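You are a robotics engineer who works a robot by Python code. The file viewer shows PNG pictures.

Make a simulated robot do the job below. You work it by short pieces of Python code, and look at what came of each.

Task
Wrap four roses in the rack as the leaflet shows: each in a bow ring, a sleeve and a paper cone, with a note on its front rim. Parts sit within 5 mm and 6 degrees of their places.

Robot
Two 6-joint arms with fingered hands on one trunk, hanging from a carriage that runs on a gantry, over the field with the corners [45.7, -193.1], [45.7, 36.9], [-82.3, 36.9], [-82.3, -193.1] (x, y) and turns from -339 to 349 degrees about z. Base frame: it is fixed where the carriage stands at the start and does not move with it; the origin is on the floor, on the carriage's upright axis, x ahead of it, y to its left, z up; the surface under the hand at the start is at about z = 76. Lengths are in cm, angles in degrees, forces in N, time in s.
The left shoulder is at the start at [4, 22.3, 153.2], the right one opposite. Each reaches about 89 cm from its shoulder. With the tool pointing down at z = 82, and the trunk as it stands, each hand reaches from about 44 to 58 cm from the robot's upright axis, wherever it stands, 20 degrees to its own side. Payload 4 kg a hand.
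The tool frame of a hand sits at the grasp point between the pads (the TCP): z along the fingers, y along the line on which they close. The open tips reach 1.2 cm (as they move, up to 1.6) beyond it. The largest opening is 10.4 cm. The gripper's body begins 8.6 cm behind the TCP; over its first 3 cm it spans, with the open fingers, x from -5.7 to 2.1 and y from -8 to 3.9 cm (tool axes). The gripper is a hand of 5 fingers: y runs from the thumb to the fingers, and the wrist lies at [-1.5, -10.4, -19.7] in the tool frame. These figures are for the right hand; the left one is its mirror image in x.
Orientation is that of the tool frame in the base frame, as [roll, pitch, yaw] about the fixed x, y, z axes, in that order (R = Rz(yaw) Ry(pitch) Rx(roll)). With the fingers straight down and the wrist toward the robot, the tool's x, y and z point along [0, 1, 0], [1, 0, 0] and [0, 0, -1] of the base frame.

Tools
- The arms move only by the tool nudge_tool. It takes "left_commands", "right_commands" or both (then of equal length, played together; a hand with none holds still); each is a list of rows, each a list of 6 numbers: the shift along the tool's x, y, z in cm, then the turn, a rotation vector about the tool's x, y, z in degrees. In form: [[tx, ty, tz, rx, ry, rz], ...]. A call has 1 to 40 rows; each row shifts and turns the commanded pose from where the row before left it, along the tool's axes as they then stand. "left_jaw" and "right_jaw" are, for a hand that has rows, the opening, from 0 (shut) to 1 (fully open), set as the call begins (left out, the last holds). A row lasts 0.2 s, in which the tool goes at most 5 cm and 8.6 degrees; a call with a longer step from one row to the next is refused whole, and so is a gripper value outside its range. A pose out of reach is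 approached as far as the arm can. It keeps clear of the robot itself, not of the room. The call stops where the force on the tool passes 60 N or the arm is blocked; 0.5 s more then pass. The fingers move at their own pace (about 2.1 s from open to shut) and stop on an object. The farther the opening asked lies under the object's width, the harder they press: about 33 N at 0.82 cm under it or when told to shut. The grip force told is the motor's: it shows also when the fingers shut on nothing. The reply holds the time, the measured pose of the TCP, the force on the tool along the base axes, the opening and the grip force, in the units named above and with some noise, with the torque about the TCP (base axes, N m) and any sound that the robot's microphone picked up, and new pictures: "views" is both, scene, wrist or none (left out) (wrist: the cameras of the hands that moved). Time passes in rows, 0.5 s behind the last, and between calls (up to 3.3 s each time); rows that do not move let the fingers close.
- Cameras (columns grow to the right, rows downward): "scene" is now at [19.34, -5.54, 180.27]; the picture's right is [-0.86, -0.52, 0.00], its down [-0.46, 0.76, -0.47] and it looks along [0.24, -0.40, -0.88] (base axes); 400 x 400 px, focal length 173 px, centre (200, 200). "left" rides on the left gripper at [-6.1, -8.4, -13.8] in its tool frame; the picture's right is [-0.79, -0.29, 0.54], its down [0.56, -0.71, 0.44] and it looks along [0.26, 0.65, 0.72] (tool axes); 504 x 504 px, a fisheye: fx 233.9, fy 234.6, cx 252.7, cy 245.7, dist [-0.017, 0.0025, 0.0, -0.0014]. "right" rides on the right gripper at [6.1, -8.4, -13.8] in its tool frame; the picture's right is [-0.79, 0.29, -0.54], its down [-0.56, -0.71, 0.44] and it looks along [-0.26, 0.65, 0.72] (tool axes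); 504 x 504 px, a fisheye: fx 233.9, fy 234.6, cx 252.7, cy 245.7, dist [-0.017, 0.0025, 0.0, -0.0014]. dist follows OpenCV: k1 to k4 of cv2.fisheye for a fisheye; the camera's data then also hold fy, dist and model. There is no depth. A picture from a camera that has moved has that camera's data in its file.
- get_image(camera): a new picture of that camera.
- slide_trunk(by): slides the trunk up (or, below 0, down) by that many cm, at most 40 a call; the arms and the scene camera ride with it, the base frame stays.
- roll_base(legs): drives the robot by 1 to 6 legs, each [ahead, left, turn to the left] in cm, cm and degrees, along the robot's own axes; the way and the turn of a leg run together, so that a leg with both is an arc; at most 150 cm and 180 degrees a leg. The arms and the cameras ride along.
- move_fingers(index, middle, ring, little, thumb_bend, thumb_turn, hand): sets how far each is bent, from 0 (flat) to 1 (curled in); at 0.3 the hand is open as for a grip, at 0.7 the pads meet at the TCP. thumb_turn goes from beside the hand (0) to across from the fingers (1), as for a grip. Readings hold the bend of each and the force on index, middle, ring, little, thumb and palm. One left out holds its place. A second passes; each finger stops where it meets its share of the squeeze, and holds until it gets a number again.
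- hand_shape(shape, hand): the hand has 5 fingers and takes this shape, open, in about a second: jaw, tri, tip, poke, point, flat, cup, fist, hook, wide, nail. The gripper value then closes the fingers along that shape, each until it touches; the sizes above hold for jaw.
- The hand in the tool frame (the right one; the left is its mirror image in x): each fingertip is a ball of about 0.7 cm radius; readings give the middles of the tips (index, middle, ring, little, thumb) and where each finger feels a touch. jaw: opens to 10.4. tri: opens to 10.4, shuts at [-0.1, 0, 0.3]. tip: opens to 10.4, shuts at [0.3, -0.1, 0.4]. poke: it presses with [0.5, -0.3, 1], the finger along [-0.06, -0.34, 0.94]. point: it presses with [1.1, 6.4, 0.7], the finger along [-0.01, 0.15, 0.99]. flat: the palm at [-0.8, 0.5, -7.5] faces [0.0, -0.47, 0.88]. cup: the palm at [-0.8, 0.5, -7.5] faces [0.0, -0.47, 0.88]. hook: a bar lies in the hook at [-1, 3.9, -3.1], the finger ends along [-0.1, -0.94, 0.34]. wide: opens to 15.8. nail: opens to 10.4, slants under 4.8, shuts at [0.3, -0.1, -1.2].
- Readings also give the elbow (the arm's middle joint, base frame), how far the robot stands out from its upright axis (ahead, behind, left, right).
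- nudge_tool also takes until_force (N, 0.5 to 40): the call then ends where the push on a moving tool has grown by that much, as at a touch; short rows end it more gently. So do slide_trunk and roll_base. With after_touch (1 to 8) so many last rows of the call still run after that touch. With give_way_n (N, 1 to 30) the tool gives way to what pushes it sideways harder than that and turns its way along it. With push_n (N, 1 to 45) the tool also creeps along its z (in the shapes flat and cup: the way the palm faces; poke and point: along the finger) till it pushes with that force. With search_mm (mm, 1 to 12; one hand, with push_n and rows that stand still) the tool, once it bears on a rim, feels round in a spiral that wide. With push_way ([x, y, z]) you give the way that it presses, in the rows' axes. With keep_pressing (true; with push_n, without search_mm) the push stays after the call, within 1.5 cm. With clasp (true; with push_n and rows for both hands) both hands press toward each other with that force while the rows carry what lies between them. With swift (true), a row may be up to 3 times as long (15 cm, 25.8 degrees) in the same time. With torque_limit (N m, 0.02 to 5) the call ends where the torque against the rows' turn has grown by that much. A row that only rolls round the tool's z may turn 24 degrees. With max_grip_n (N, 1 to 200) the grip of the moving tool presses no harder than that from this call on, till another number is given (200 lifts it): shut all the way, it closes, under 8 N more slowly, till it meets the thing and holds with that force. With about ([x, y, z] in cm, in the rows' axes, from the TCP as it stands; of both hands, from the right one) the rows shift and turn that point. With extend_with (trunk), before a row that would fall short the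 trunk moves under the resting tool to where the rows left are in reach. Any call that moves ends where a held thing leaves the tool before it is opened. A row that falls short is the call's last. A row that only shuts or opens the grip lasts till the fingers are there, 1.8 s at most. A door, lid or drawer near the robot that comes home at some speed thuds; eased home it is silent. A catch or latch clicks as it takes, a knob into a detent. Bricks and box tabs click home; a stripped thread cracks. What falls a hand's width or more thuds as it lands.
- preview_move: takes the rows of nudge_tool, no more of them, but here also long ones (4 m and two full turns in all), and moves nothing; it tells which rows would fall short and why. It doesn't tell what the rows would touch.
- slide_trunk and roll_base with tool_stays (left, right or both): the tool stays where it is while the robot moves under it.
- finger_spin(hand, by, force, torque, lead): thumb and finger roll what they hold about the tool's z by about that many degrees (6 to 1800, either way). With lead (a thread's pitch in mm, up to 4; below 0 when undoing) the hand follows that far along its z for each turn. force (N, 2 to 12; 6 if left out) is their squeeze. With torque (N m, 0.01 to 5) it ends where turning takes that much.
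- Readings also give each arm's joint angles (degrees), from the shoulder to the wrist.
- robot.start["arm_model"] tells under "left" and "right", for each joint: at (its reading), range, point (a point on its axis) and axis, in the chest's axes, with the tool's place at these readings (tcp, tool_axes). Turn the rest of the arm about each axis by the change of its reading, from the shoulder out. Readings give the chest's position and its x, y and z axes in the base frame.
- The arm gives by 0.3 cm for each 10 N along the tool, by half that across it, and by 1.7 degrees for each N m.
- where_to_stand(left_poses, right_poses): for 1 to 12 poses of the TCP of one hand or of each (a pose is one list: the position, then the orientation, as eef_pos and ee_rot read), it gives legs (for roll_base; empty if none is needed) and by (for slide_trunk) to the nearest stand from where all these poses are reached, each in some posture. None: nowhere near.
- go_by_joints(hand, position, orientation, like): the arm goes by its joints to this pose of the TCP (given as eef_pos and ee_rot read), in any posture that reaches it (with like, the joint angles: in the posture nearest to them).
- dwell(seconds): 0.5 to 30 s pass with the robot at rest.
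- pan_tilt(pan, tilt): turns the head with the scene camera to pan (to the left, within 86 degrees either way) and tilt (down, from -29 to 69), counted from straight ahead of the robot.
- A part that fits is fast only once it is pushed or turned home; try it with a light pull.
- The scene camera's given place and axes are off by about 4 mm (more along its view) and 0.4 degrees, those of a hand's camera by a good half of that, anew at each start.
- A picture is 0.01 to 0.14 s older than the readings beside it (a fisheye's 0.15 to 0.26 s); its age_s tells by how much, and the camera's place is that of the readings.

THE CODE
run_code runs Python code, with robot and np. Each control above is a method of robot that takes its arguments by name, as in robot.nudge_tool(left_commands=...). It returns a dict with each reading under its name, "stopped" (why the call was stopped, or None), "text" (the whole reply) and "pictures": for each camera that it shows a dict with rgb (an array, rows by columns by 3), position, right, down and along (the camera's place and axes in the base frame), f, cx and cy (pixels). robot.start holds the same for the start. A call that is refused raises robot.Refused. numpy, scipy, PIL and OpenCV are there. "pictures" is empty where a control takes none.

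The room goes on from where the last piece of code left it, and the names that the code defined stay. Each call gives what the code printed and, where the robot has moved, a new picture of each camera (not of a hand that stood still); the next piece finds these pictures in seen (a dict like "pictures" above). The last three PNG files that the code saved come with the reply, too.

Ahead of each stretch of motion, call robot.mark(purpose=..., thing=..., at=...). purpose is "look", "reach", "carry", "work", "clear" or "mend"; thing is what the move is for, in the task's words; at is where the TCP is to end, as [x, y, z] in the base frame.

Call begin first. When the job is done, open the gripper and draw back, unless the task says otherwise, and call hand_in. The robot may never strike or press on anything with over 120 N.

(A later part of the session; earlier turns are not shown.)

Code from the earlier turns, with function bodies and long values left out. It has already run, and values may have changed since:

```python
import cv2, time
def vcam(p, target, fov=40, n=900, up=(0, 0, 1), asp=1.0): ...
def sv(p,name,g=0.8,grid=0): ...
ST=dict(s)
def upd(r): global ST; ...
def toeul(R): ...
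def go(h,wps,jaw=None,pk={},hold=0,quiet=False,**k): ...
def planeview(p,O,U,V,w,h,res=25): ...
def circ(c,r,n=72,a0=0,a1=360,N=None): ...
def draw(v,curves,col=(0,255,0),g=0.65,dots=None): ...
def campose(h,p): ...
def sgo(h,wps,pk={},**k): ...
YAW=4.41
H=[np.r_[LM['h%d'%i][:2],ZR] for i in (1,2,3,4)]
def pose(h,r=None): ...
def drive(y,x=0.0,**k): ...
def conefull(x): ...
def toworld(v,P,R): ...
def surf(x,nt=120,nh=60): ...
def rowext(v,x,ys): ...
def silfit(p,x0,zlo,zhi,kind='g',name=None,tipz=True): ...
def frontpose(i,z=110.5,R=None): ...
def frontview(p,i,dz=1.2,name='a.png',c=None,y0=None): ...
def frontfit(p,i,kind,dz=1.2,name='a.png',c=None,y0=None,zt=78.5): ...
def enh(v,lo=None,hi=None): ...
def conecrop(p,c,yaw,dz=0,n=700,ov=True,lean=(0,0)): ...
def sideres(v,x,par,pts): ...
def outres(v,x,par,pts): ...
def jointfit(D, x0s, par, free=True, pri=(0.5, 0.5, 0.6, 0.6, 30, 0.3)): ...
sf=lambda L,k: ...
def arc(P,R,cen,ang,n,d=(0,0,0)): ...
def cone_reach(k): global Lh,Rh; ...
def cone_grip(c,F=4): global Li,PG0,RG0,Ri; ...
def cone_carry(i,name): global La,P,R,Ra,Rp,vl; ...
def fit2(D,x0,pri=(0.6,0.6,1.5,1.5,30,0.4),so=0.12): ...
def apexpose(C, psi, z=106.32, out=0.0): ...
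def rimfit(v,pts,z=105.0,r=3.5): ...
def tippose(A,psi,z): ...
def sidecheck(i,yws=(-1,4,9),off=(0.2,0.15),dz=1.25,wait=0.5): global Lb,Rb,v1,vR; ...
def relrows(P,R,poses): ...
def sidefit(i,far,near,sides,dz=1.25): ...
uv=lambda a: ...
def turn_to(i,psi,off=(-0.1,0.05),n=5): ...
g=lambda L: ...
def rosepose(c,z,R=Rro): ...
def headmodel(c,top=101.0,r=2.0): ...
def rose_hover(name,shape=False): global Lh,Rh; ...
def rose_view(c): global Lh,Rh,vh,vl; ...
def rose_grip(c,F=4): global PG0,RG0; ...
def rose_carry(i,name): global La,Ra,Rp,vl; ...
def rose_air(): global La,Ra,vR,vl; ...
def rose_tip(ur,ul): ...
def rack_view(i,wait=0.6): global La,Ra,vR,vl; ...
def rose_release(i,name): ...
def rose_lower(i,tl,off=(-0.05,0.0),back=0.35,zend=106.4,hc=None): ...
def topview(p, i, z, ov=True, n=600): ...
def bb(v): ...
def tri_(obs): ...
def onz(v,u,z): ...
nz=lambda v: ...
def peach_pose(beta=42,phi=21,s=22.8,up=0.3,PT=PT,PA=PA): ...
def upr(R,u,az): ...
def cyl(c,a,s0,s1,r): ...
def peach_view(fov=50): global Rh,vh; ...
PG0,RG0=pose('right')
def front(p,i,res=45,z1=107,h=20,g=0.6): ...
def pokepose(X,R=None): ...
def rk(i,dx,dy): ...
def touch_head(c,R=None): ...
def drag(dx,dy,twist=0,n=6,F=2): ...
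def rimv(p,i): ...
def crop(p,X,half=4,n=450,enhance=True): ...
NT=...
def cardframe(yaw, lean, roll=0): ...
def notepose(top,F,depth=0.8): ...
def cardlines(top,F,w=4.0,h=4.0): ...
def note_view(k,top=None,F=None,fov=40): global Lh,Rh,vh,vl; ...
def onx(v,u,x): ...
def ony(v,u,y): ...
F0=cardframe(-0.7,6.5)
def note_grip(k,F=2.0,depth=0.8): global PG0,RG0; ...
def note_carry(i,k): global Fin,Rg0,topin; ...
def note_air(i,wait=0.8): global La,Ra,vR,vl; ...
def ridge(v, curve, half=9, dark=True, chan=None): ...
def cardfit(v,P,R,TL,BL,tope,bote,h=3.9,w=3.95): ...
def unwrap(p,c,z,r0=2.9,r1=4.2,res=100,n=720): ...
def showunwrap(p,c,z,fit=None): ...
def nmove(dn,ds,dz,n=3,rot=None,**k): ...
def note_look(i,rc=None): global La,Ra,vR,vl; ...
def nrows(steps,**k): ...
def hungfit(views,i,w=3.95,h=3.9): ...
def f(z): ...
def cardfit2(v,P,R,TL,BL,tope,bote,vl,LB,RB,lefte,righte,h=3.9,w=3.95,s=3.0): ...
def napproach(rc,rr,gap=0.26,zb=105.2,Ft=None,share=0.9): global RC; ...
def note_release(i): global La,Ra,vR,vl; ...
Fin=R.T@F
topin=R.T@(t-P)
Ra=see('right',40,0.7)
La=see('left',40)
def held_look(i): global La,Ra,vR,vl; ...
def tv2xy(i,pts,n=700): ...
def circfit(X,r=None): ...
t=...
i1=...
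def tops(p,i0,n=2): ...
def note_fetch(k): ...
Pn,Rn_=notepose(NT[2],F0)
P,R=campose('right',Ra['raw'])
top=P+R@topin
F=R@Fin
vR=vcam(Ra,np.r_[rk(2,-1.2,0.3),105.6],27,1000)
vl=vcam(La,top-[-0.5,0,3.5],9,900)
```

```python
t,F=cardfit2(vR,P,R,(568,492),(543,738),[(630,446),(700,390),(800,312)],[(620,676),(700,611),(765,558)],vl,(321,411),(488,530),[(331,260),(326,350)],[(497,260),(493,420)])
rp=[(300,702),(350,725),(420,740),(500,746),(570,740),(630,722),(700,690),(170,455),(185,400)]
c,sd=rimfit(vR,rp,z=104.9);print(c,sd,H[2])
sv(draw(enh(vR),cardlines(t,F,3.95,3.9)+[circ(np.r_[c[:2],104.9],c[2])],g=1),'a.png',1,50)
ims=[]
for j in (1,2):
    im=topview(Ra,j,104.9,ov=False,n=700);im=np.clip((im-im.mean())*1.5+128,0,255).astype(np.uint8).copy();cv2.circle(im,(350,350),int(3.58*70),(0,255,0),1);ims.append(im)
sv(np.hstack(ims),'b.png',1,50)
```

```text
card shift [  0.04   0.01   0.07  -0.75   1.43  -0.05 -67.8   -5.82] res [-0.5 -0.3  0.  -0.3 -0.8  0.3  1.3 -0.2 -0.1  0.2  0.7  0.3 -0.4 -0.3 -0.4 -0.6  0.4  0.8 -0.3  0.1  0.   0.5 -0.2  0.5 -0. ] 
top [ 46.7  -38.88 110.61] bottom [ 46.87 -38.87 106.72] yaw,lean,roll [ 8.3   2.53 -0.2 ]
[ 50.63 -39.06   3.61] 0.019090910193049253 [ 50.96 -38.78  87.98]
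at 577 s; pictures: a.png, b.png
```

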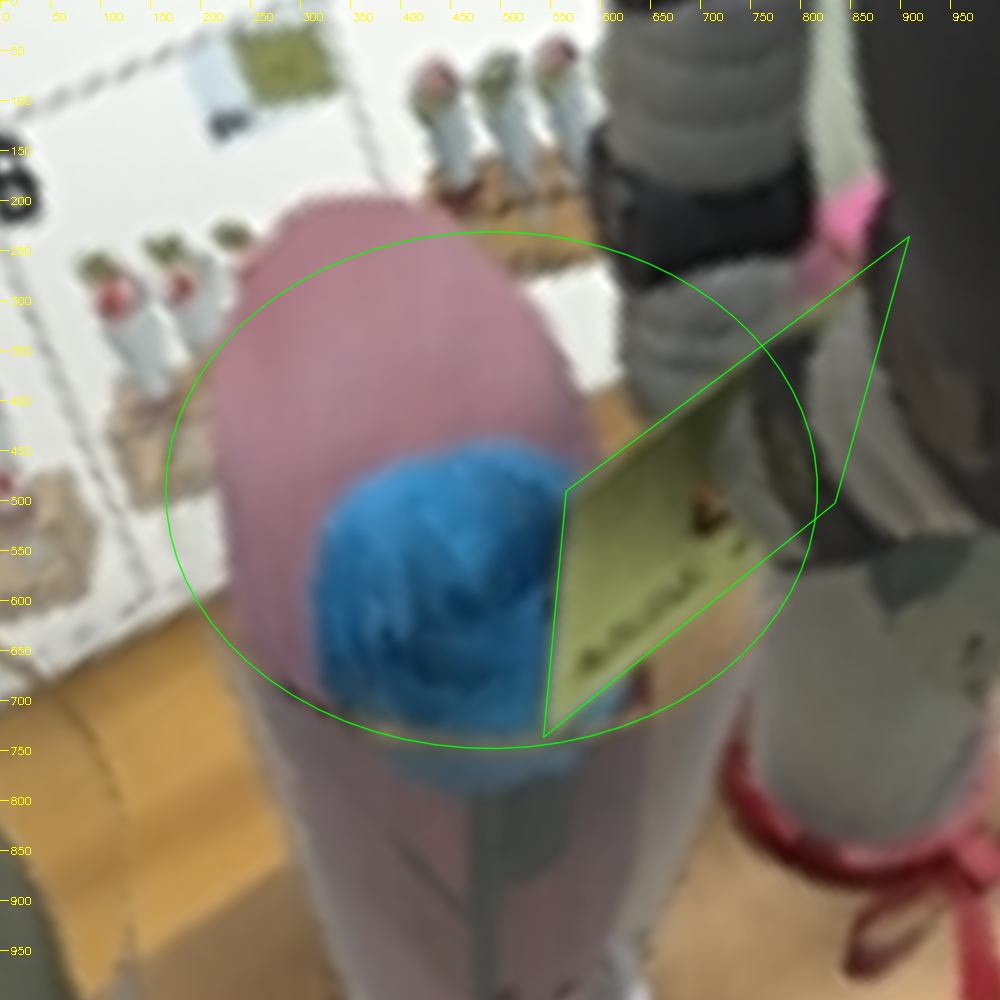

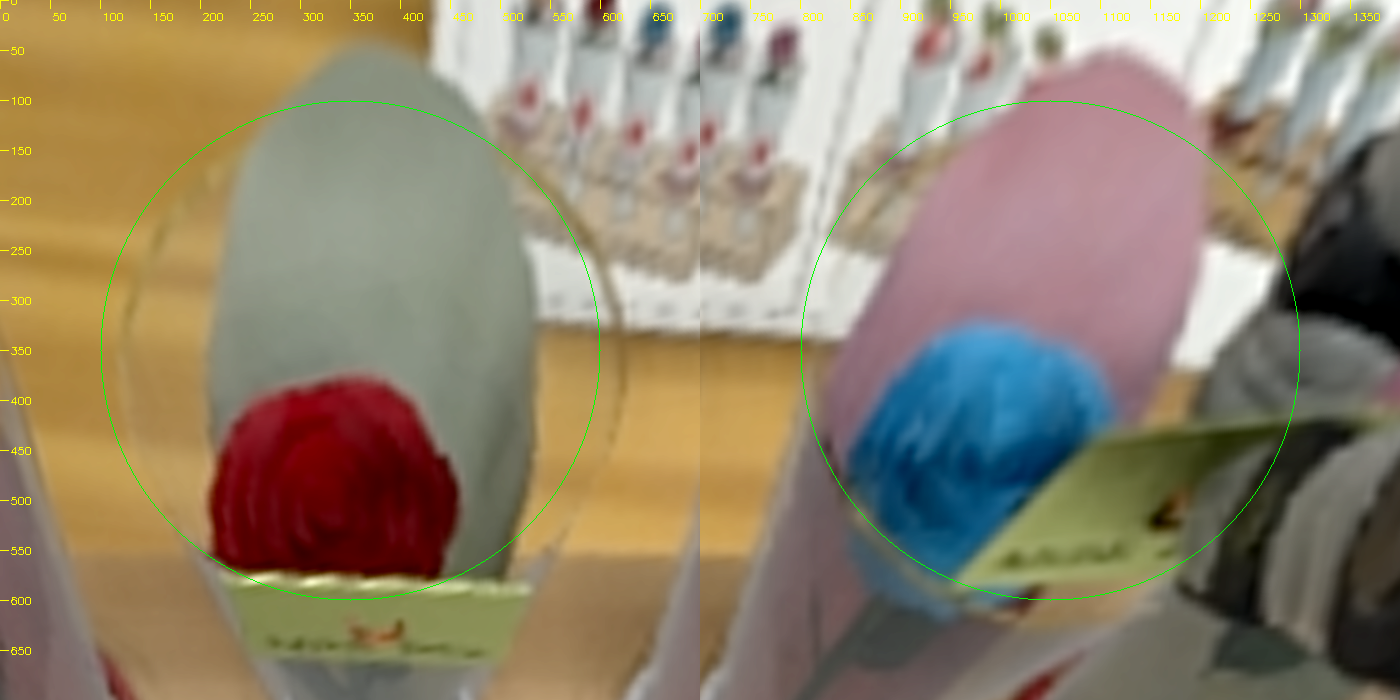

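```python
Fin=R.T@F;topin=R.T@(t-P)
r=napproach(c,3.59,gap=0.24,zb=105.25,Ft=cardframe(YAW+1.5,4.5),share=1.0)
note_look(2,RC)
```

```text
target [ 46.81 -39.35 105.25] d [-0.13 -0.49 -1.47] rot [ 0.45 -1.93 -2.37]
t 578.1 stopped None base [-1.99, -9.2, -0.0] chest [-1.83, -8.94, 143.19]
  right [46.5, -39.49, 108.75] [170.0, -5.8, 66.9] F [-0.5, 0.6, -0.5] T [0.0, -0.01, -0.01] w 0.0 g 2.2 ff [2.4, 0.0, 0.1, 0.1, 2.5, 0.0] q [2.7, -0.3, 0.0, 124.1, -13.3, -81.0, 22.0]
   right_touch [[0.29, -0.02, 0.38], None, None, None, [0.29, -0.25, 0.44]]
card bottom [ 46.78 -39.33 105.22] front of nominal rim [ 47.42 -39.05] [2.4, 0.0, 0.1, 0.1, 2.5, 0.0]
at 578 s; pictures: scene, right, a.png, b.png
```

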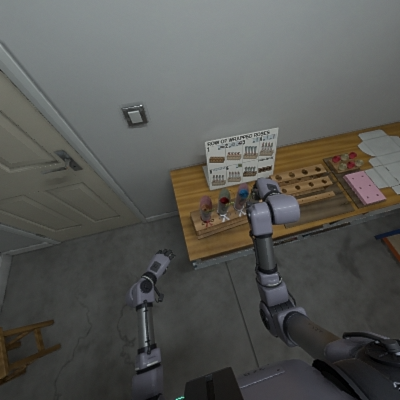

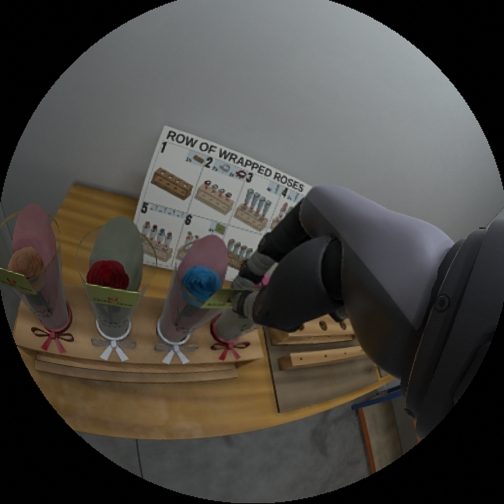

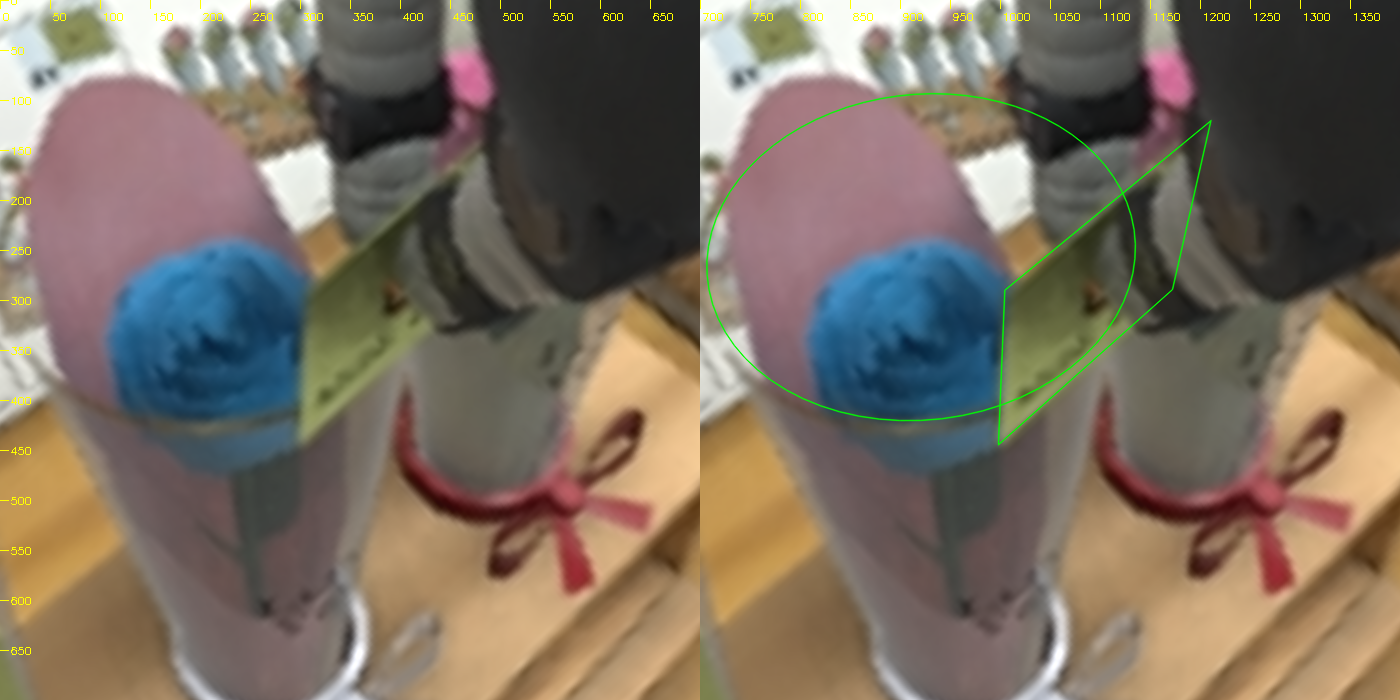

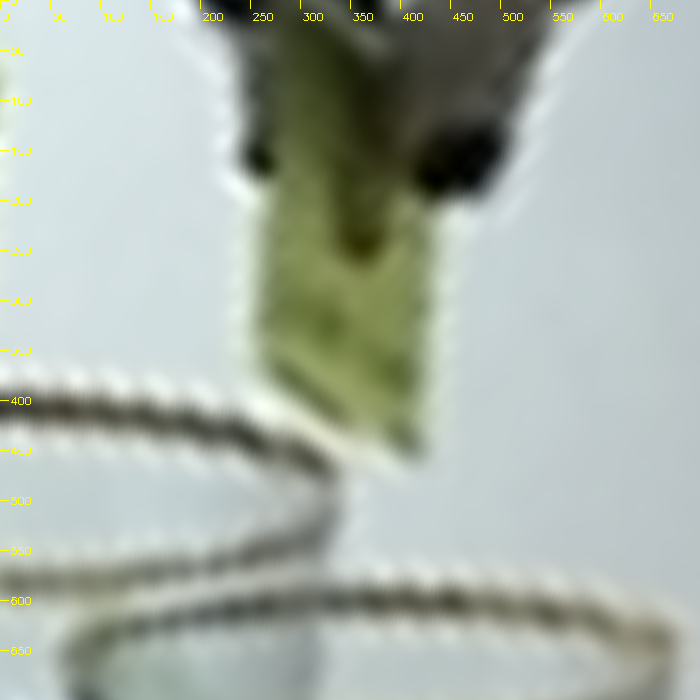

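```python
r=nrows([(0.018,0,-0.22)]*5,until_force=1.5)
note_look(2,RC)
```

```text
t 579.6 stopped None base [-1.99, -9.21, -0.0] chest [-1.83, -8.95, 143.19]
  right [46.62, -39.54, 107.57] [170.0, -5.8, 67.0] F [0.0, 0.3, 0.8] T [-0.01, -0.03, 0.01] w 0.0 g 1.5 ff [2.4, 0.0, 0.0, 0.0, 2.4, 0.0] q [1.7, -0.2, 0.0, 122.7, -13.3, -78.7, 22.6]
   right_touch [[0.3, -0.02, 0.37], None, None, None, [0.26, -0.21, 0.38]]
card bottom [ 47.03 -39.29 104.17] front of nominal rim [ 47.42 -39.05] [2.4, 0.0, 0.0, 0.0, 2.4, 0.0]
at 580 s; pictures: scene, right, a.png, b.png
```

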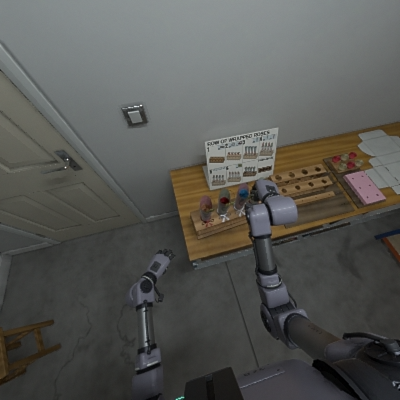

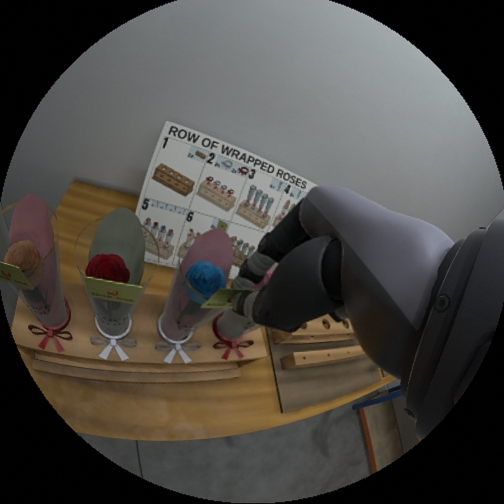

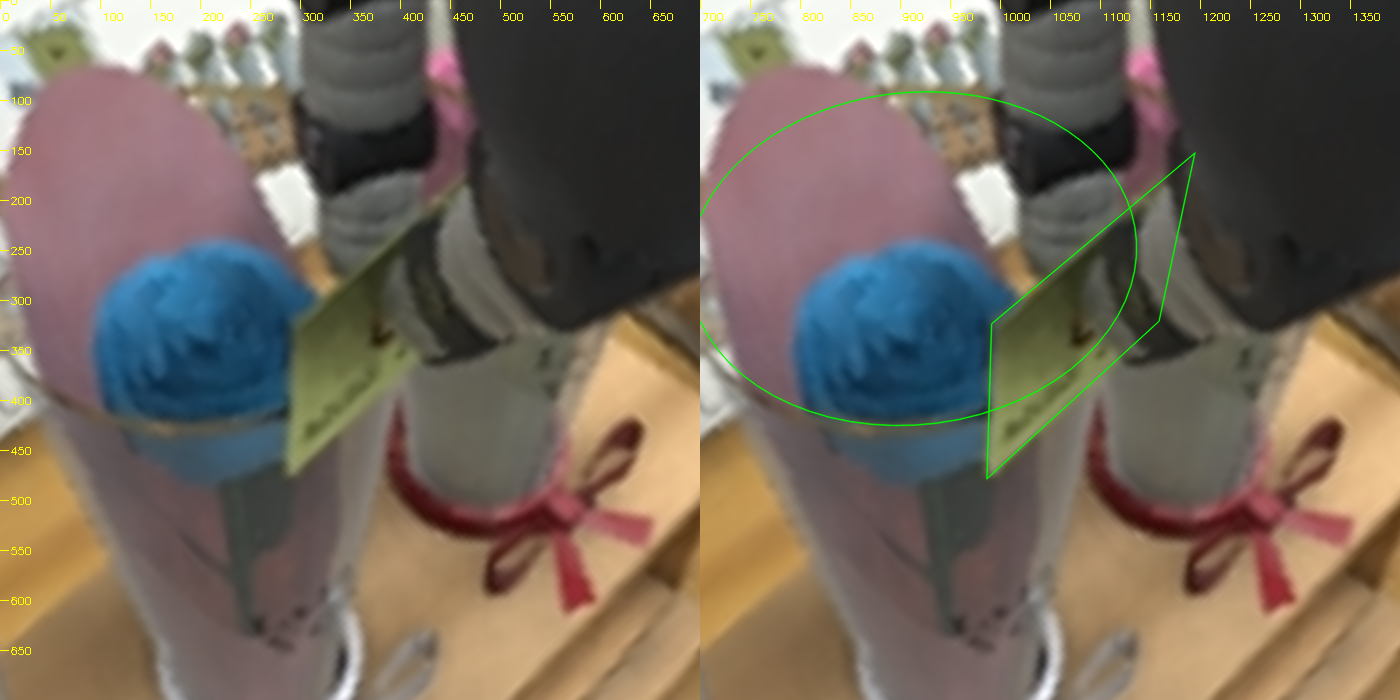

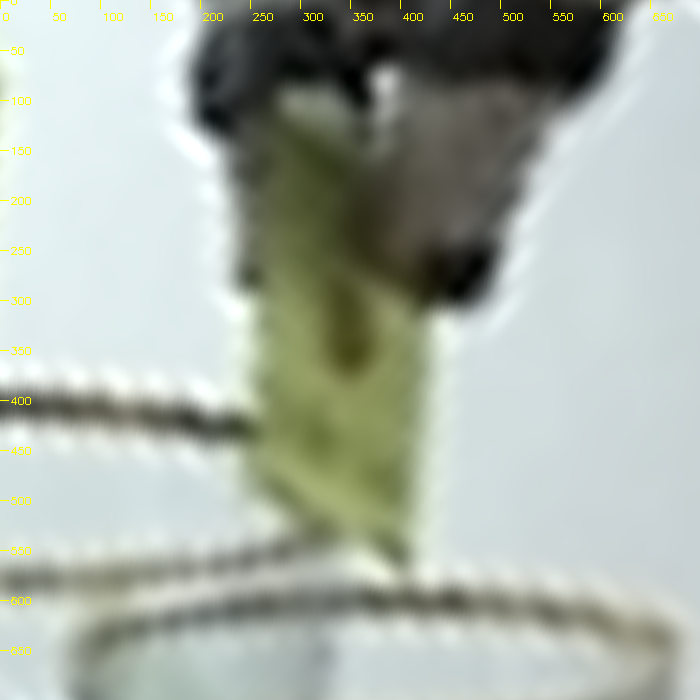

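```python
r=nrows([(0.07,0,-0.28)]*3+[(0.008,0,-0.08)]*10,until_force=1.3)
note_look(2,RC)
```

```text
t 582.5 stopped None base [-1.99, -9.21, -0.0] chest [-1.83, -8.95, 143.19]
  right [46.86, -39.28, 106.06] [169.9, -5.8, 66.9] F [-0.3, -0.7, 0.1] T [0.0, 0.01, 0.0] w 0.0 g 2.2 ff [2.4, 0.0, 0.0, 0.0, 2.5, 0.0] q [0.8, -0.5, 0.0, 120.4, -13.8, -75.5, 23.2]
   right_touch [[0.33, -0.01, 0.34], None, None, None, [0.23, -0.17, 0.3]]
card bottom [ 47.21 -39.12 102.59] front of nominal rim [ 47.42 -39.05] [2.4, 0.0, 0.0, 0.0, 2.5, 0.0]
at 583 s; pictures: scene, right, a.png, b.png
```

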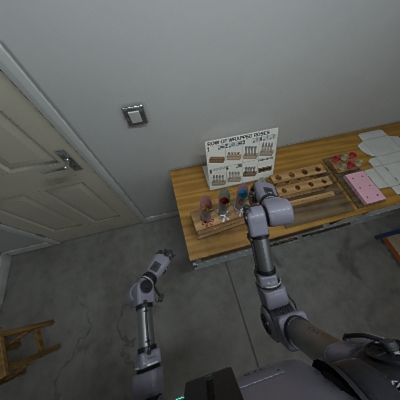

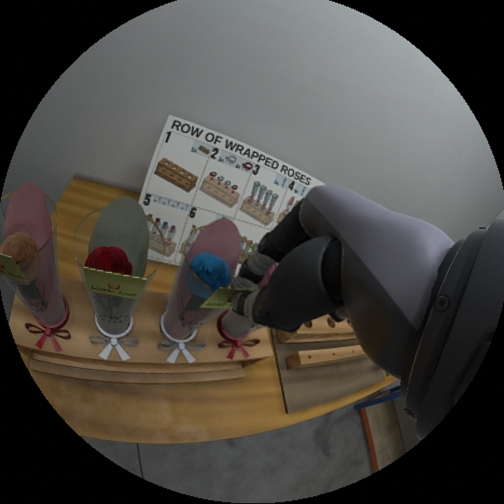

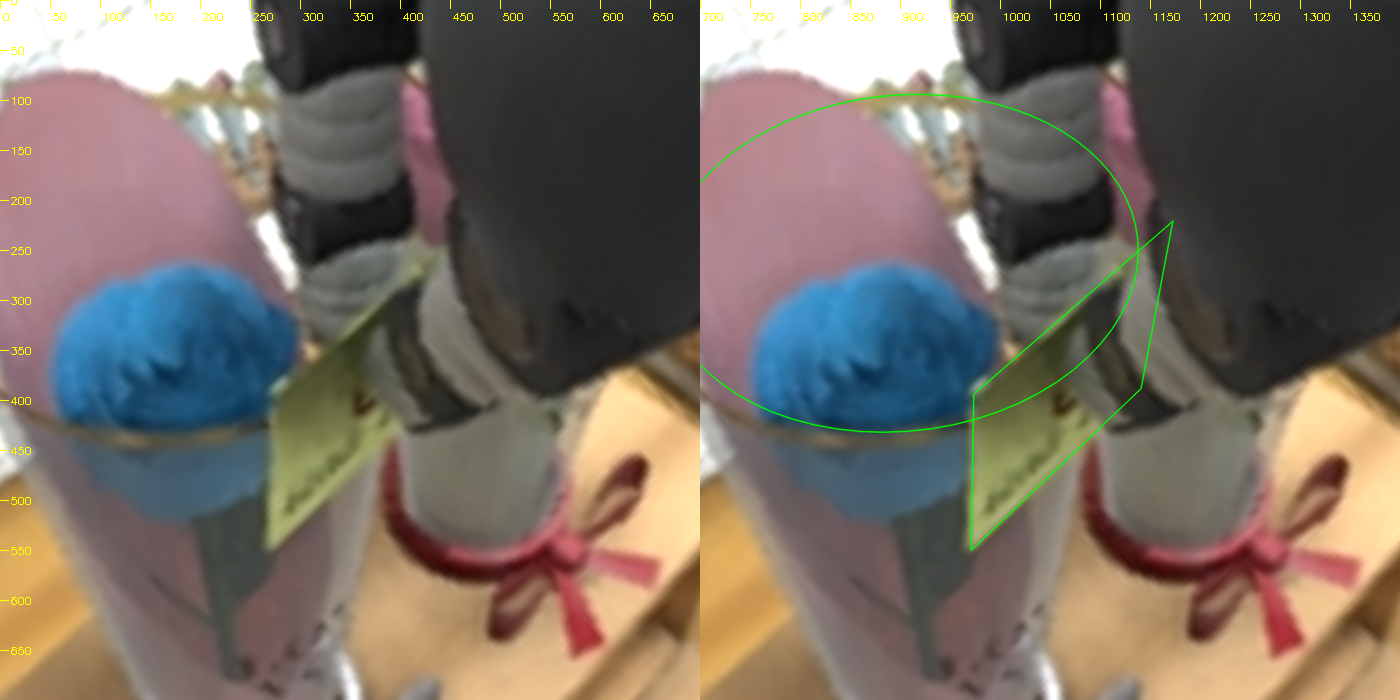

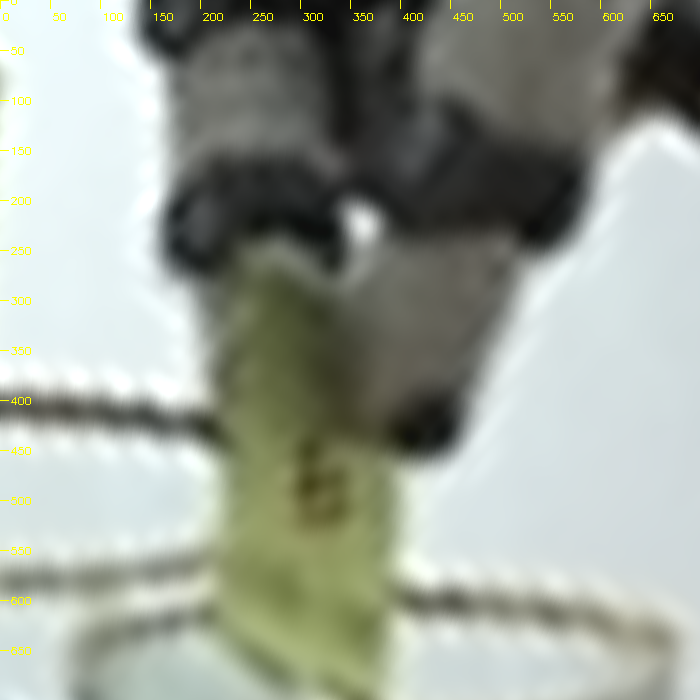

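```python
r=upd(robot.dwell(seconds=1.0));print(r['right_mean force'],r['left_mean force'])
held_look(2)
```

```text
[0.07, -0.07, 0.26] [-0.2, 0.0, 0.08]
at 584 s; pictures: scene, b.png, a.png
```

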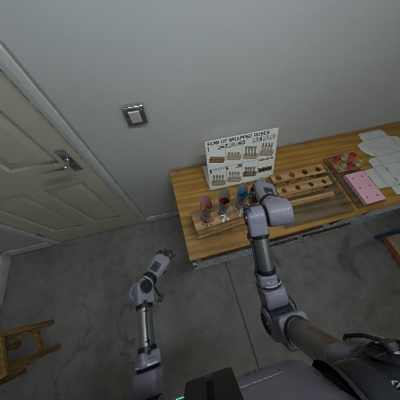

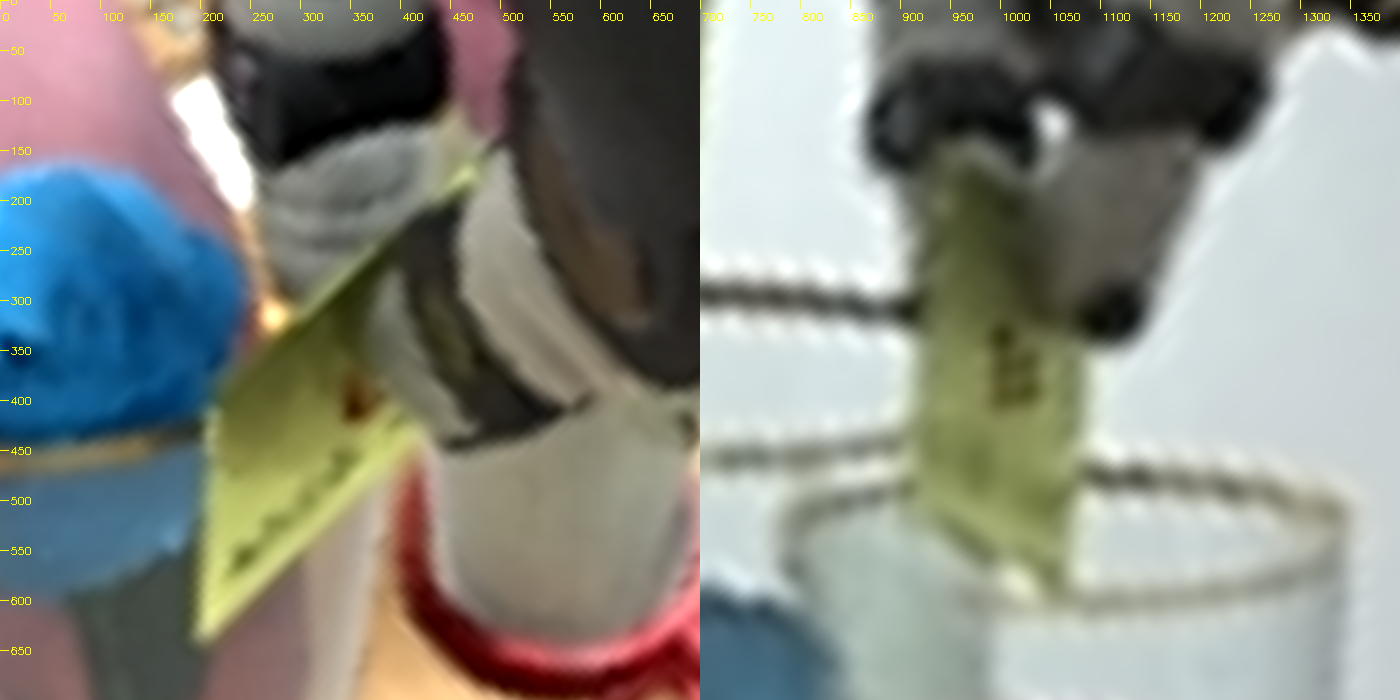

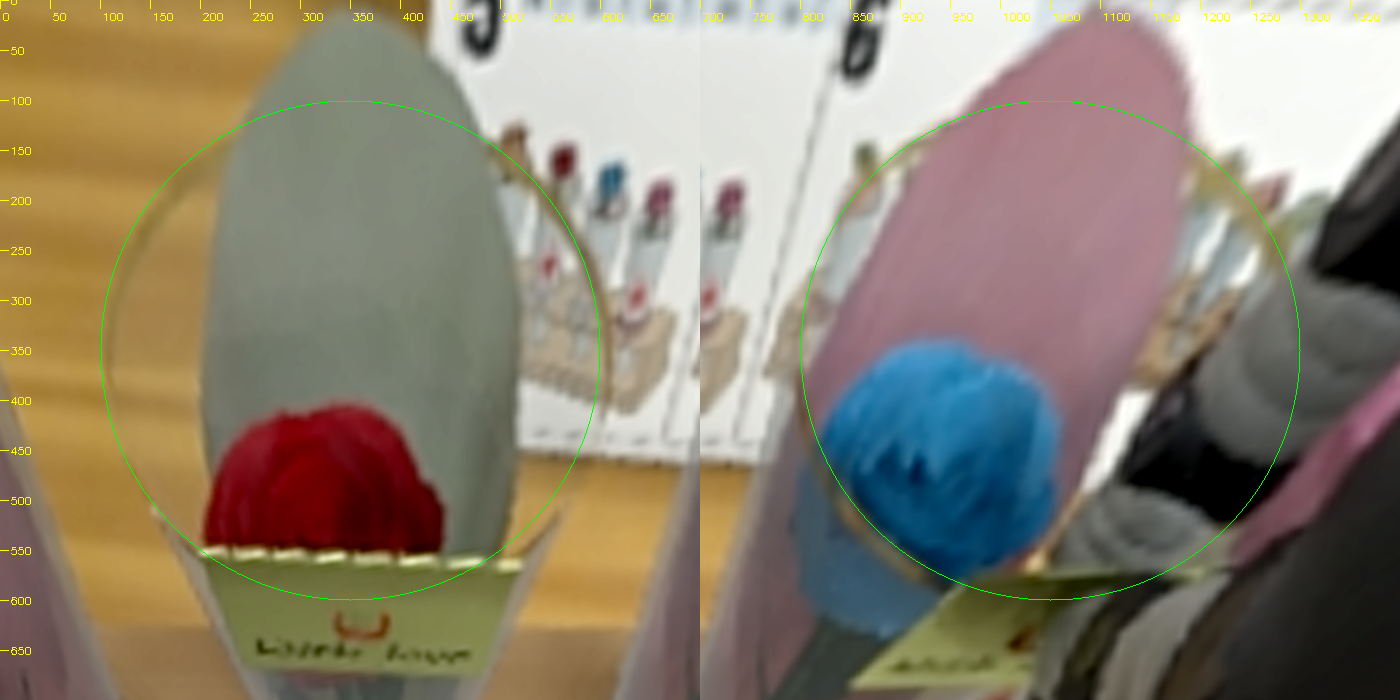

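```python
t,F=hungfit([(vR,{0:(207,392),3:(196,647)},{0:[(290,322),(380,244),(470,165)],2:[(280,566),(350,500),(420,432)]},3,False),(vl,{2:(368,595),3:(208,508)},{3:[(213,380),(222,200)],1:[(388,360),(380,470)]},6,True)],2)
c3=circfit(tv2xy(2,[(100,420),(135,500),(170,542),(220,578),(215,157),(170,197),(500,165),(560,228)]));print(c3)
c2=circfit(tv2xy(1,[(108,360),(120,280),(150,220),(215,152),(500,152),(560,205),(600,280),(610,380)]));print(c2)
P,R=campose('right',Ra['raw']);tm=P+R@topin;print('model top',tm)
for tt in (t,tm):
    m=tt-1.9*F[:,2];d=m[:2]-c3[0][:2];print(d@uv(YAW),d@uv(YAW+90))
```

```text
top [ 46.73 -38.96 106.72] mid [ 46.94 -38.97 104.84] yaw lean roll [ 5.1   6.45 -0.94] sd [0.06 0.05 0.1  0.44 0.3  0.46] res [-0.8 -0.6  0.1  0.1 -0.4 -0.7 -0.5 -0.2 -0.3 -0.5 -1.1  1.2 -1.8  0.9  1.   2.3  3.8 -1.3 -1. ]
(array([ 50.7 , -38.81,   3.59]), np.float64(0.03481583344261265))
(array([ 50.14, -29.97,   3.6 ]), np.float64(0.012688984606475068))
model top [ 46.9  -39.14 106.48]
-3.764436191865697 0.12236916614081705
-3.601119722188054 -0.06974182191419677
at 584 s; pictures: none, as the robot has not moved
```

```python
r=nrows([(-0.015,0,0.16)])
note_release(2)
```

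```text
t 584.9 stopped None base [-1.99, -9.21, -0.0] chest [-1.84, -8.96, 143.19]
  right [46.93, -39.56, 106.21] [169.9, -5.8, 66.9] F [-0.8, -0.9, -0.1] T [0.0, 0.02, 0.03] w 0.0 g 2.2 ff [2.4, 0.0, 0.0, 0.0, 2.5, 0.1] q [0.8, -0.3, 0.0, 120.7, -13.5, -75.9, 23.3]
   right_touch [[0.3, 0.06, 0.41], None, None, None, [0.29, -0.28, 0.19]]
1.54 [0.1, 0.0, 0.0, 0.0, 0.0, 0.0]
t 588.3 stopped None base [-1.99, -9.21, -0.0] chest [-1.84, -8.95, 143.19]
  right [46.61, -39.44, 110.82] [170.0, -5.8, 66.9] F [0.0, -0.4, 0.5] T [0.02, -0.02, -0.01] w 1.54 g 0.2 ff [0.1, 0.1, 0.1, 0.0, 0.0, 0.0] q [5.2, -0.1, 0.0, 126.0, -13.0, -85.4, 21.1]
  off [-0.03  0.05 -0.12] [-0.    0.07  0.05]
at 588 s; pictures: scene, right, b.png, a.png
```

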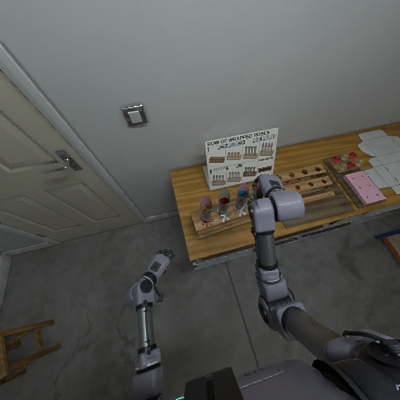

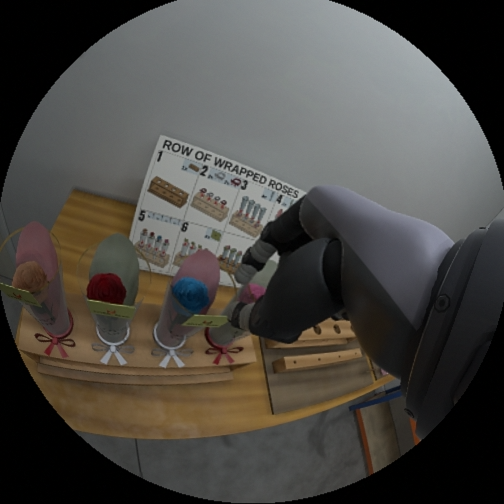

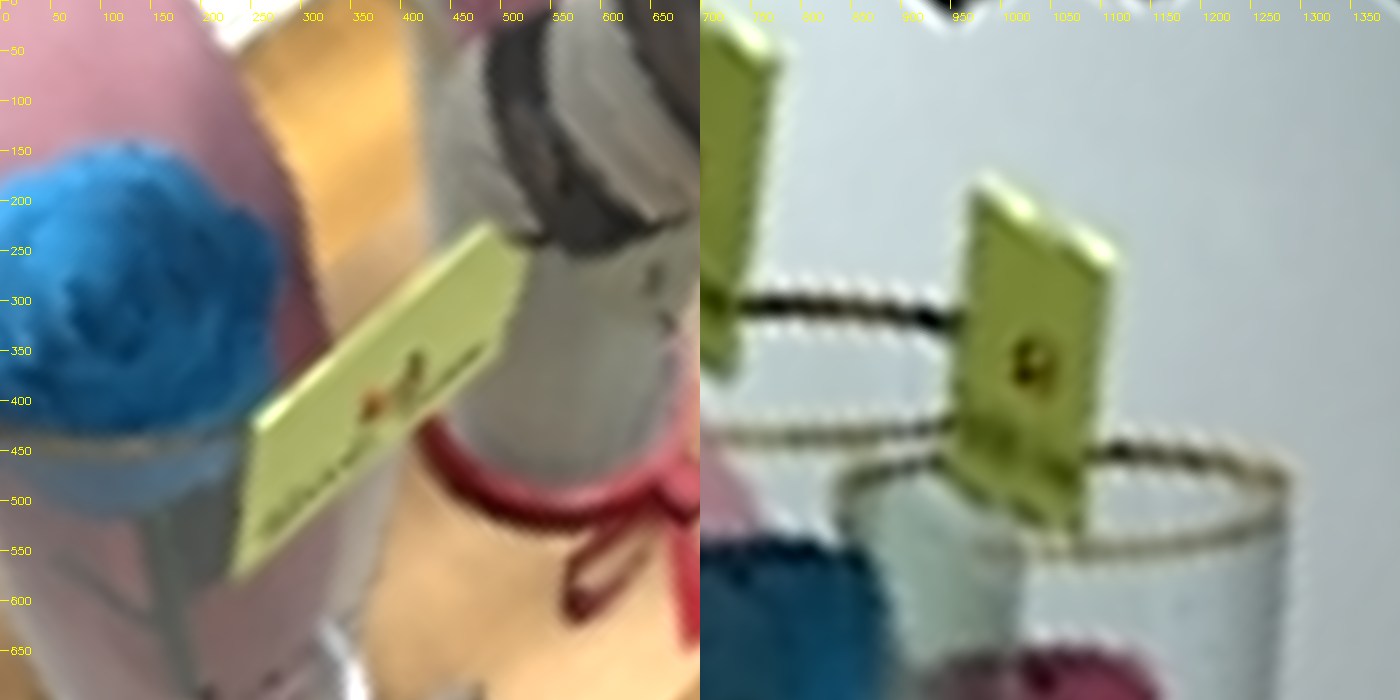

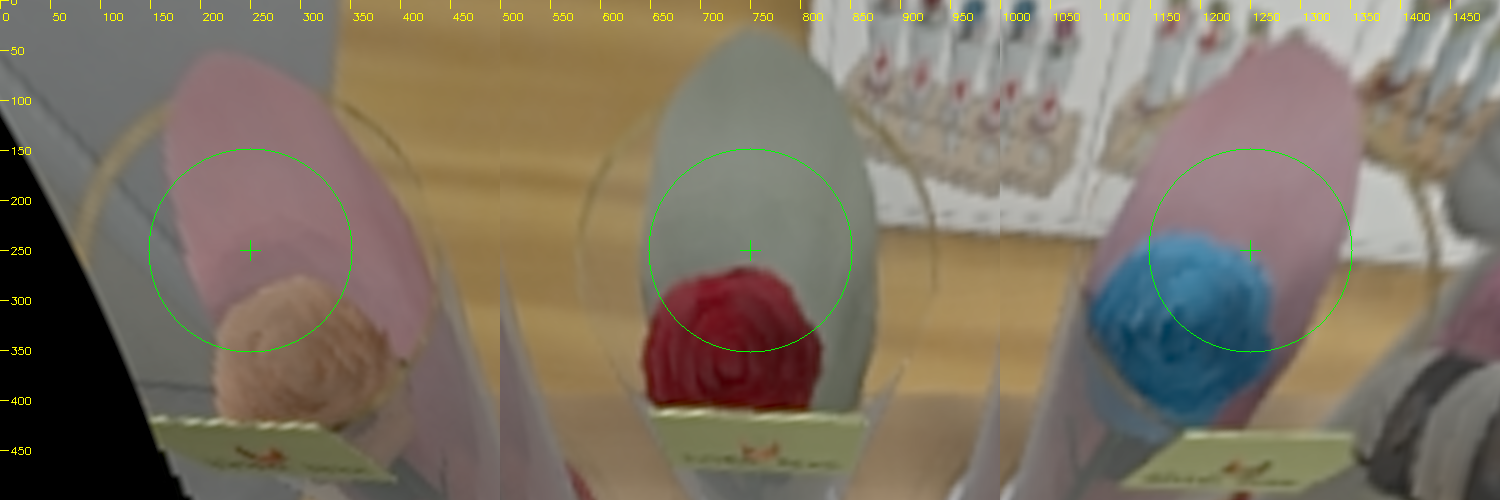

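```python
t,F=hungfit([(vR,{0:(250,419),3:(232,582)},{0:[(330,352),(410,284),(480,224)],2:[(330,493),(410,422),(490,358)]},3,False),(vl,{0:(270,180),1:(418,262),2:(385,545),3:(240,468)},{},5,True)],2)
sv(tops(Ra,0,3),'a.png',1,50)
```

```text
top [ 46.53 -39.1  106.76] mid [ 46.74 -39.05 104.88] yaw lean roll [2.9  6.47 1.02] sd [0.05 0.04 0.09 0.46 0.32 0.49] res [-0.4 -0.3 -0.5 -0.7 -0.4 -0.3  0.1  0.7 -0.3 -0.8  0.4  2.5 -0.8 -0.3 -0.6  0.3 -1.2  1.7  1. ]
at 588 s; pictures: a.png
```

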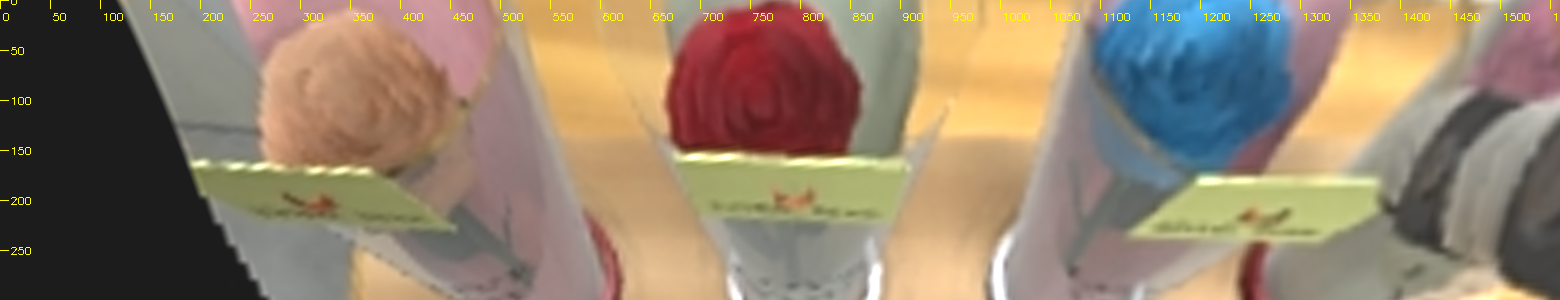

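```python
k=1;Pn,Rn_=notepose(NT[k],F0)
robot.mark(purpose='reach',thing='note',at=[round(float(a),1) for a in Pn])
drive(-74,x=-7.0)
r=sgo('right',[(Pn+[-0.5,0,9],Rn_,4.0),(Pn+[0,0,3],Rn_)],jaw=0.15,pk=dict(v=3),max_grip_n=200)
note_view(k)
```

```text
drive [-6.47, -73.28, 0.1] None 592.2
right 11 rows; err 0.0 qmin [-10.  -1.   0.  86. -31. -83.  22.] qmax [  4.  -0.   0. 125. -14. -37.  50.] maxstep 6.2 end [ -8.  -1.   0.  86. -31. -37.  50.]
t 594.7 stopped None base [-6.47, -73.31, 0.1] chest [-6.72, -73.32, 143.25]
  right [39.51, -104.56, 85.27] [169.5, -5.9, 60.4] F [0.7, 0.6, 0.0] T [0.02, 0.02, -0.01] w 1.54 g 0.1 ff [0.1, 0.0, 0.0, 0.1, 0.0, 0.0] q [-8.1, -0.7, 0.0, 86.2, -31.4, -36.9, 50.3]
  off [-0.04 -0.08 -0.07] [-0.01  0.16  0.06]
[  39.46 -104.58   85.27] [[  41.04 -104.67   85.24]
 [  38.18 -103.81   84.69]]
at 595 s; pictures: scene, right, left, a.png
```

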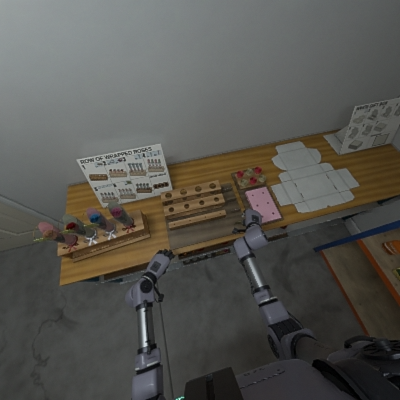

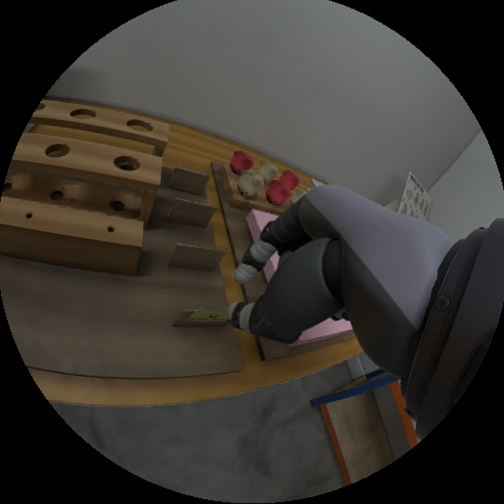

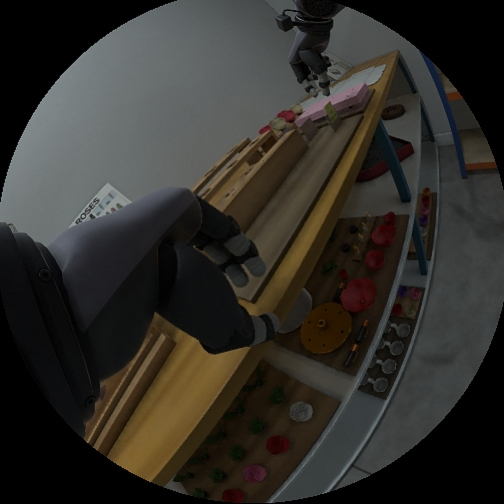

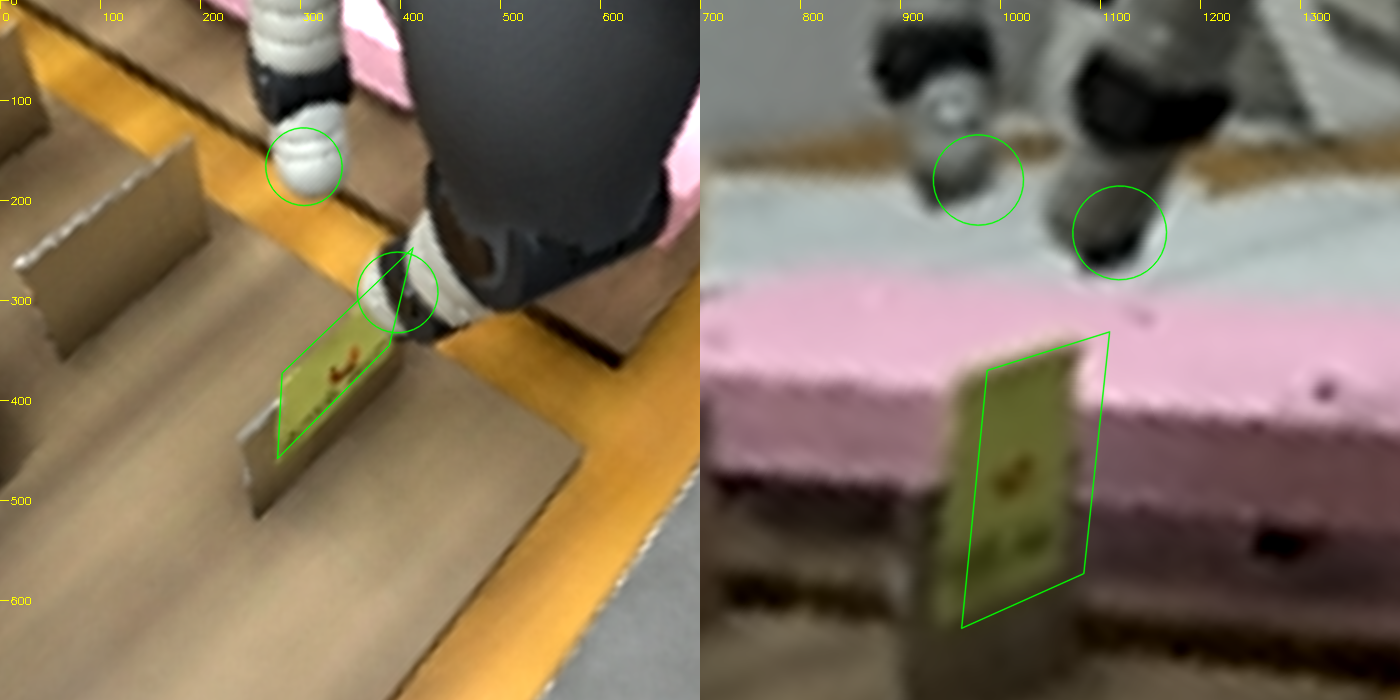

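```python
NT[1]=np.array(NT[1])+[-0.04,0.03,0]
F1=cardframe(YAW+2.5,4.5)
def note_carry(i,k,xb=-1.7):
    global Rg0,Fin,topin
    P,R=pose('right')
    Fin=RG0.T@F0;topin=RG0.T@(NT[k]-PG0)
    top=np.r_[rk(i,-4.47,-0.15),110.6]
    Pe,Re=notepose(top,F1)
    robot.mark(purpose='carry',thing='note',at=[round(Pe[0]+0.4,1),round(Pe[1],1),106.3])
    r=go('right',[(P+[-0.14,0,2.8],R)],pk=dict(v=0.8),quiet=True)
    assert r['right_finger forces'][4]>1 and r['stopped'] is None,r['text']
    P,R=pose('right');bx,by,hd=ST['robot x, y, heading']
    r=sgo('right',[(P+[-0.1,0,5],R,3.0),([Pe[0]-(xb-bx),by-30.5,Pe[2]],Re)],pk=dict(v=3.0))
    assert r['right_finger forces'][4]>1
    P,R=pose('right')
    drive(by+Pe[1]-P[1],x=bx+Pe[0]-P[0])
    note_air(i)
note_grip(1)
assert ST['right_finger forces'][4]>1 and ST['right_finger forces'][0]>1
note_carry(3,1)
P,R=campose('right',Ra['raw']);top=P+R@topin;F=R@Fin
vR=vcam(Ra,np.r_[rk(3,-1.2,0.3),105.6],27,1000);sv(draw(enh(vR),[],g=1),'a.png',1,50)
vl=vcam(La,top-[-0.5,0,3.5],9,900);sv(draw(enh(vl),[],g=1),'b.png',1,50)
```

```text
t 596.2 stopped None base [-6.47, -73.31, 0.1] chest [-6.72, -73.32, 143.25]
  right [39.6, -104.4, 82.4] [169.5, -5.9, 60.4] F [-0.2, 0.5, 0.0] T [-0.04, 0.01, -0.01] w 1.54 g 0.1 ff [0.0, 0.0, 0.0, 0.0, 0.0, 0.0] q [-6.8, -0.3, 0.0, 78.5, -36.3, -31.6, 56.6]
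  off [0.07 0.06 0.06] [-0.02  0.09  0.06]
t 598.7 stopped None base [-6.47, -73.31, 0.1] chest [-6.72, -73.34, 143.25]
  right [39.62, -104.35, 82.38] [169.5, -5.9, 60.4] F [0.1, -0.9, 1.7] T [-0.02, -0.03, -0.03] w 0.02 g 2.9 ff [3.1, 0.1, 0.0, 0.0, 3.4, 0.0] q [-6.7, -0.4, 0.0, 78.4, -36.4, -31.6, 56.6]
   left_mean force [0.05, -0.04, 0.09]
   right_mean force [-0.19, -0.11, 0.56]
   right_touch [[0.26, -0.14, 0.34], None, None, None, [0.21, -0.28, 0.39]]
[[0.61, 0.34, 0.44], [-1.0, -0.47, -5.05], [-2.61, -0.61, -5.78], [-4.22, -0.9, -6.53], [-0.18, -0.89, 0.43]]
right 11 rows; err 0.0 qmin [ -9.  -2.   0.  88. -30. -85.  20.] qmax [  6.  -0.   0. 124. -13. -38.  49.] maxstep 5.7 end [  6.  -0.   0. 124. -13. -85.  20.]
t 602.8 stopped None base [-6.47, -73.31, 0.1] chest [-6.73, -73.32, 143.25]
  right [42.33, -103.76, 110.29] [171.0, -4.9, 67.8] F [-0.2, -0.1, -1.0] T [0.04, 0.01, 0.03] w 0.02 g 2.3 ff [3.0, 0.1, 0.0, 0.1, 3.0, 0.0] q [6.2, -0.5, 0.0, 124.0, -13.1, -85.4, 19.8]
   right_touch [[0.32, -0.22, 0.38], None, None, None, [0.16, -0.31, 0.36]]
  off [-0.11  0.07  0.09] [-0.16  0.02  0.07]
drive [-1.67, -18.06, 0.0] None 606.2
[ 47.1  -48.88 110.13] [171.05  -4.89  67.66] [2.9, 0.0, 0.1, 0.0, 3.0, 0.0] [[0.61, 0.21, 0.35], [-1.0, -0.47, -5.05], [-2.61, -0.61, -5.78], [-4.22, -0.9, -6.53], [-0.18, -0.89, 0.43]]
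at 606 s; pictures: scene, right, left, a.png, b.png
```

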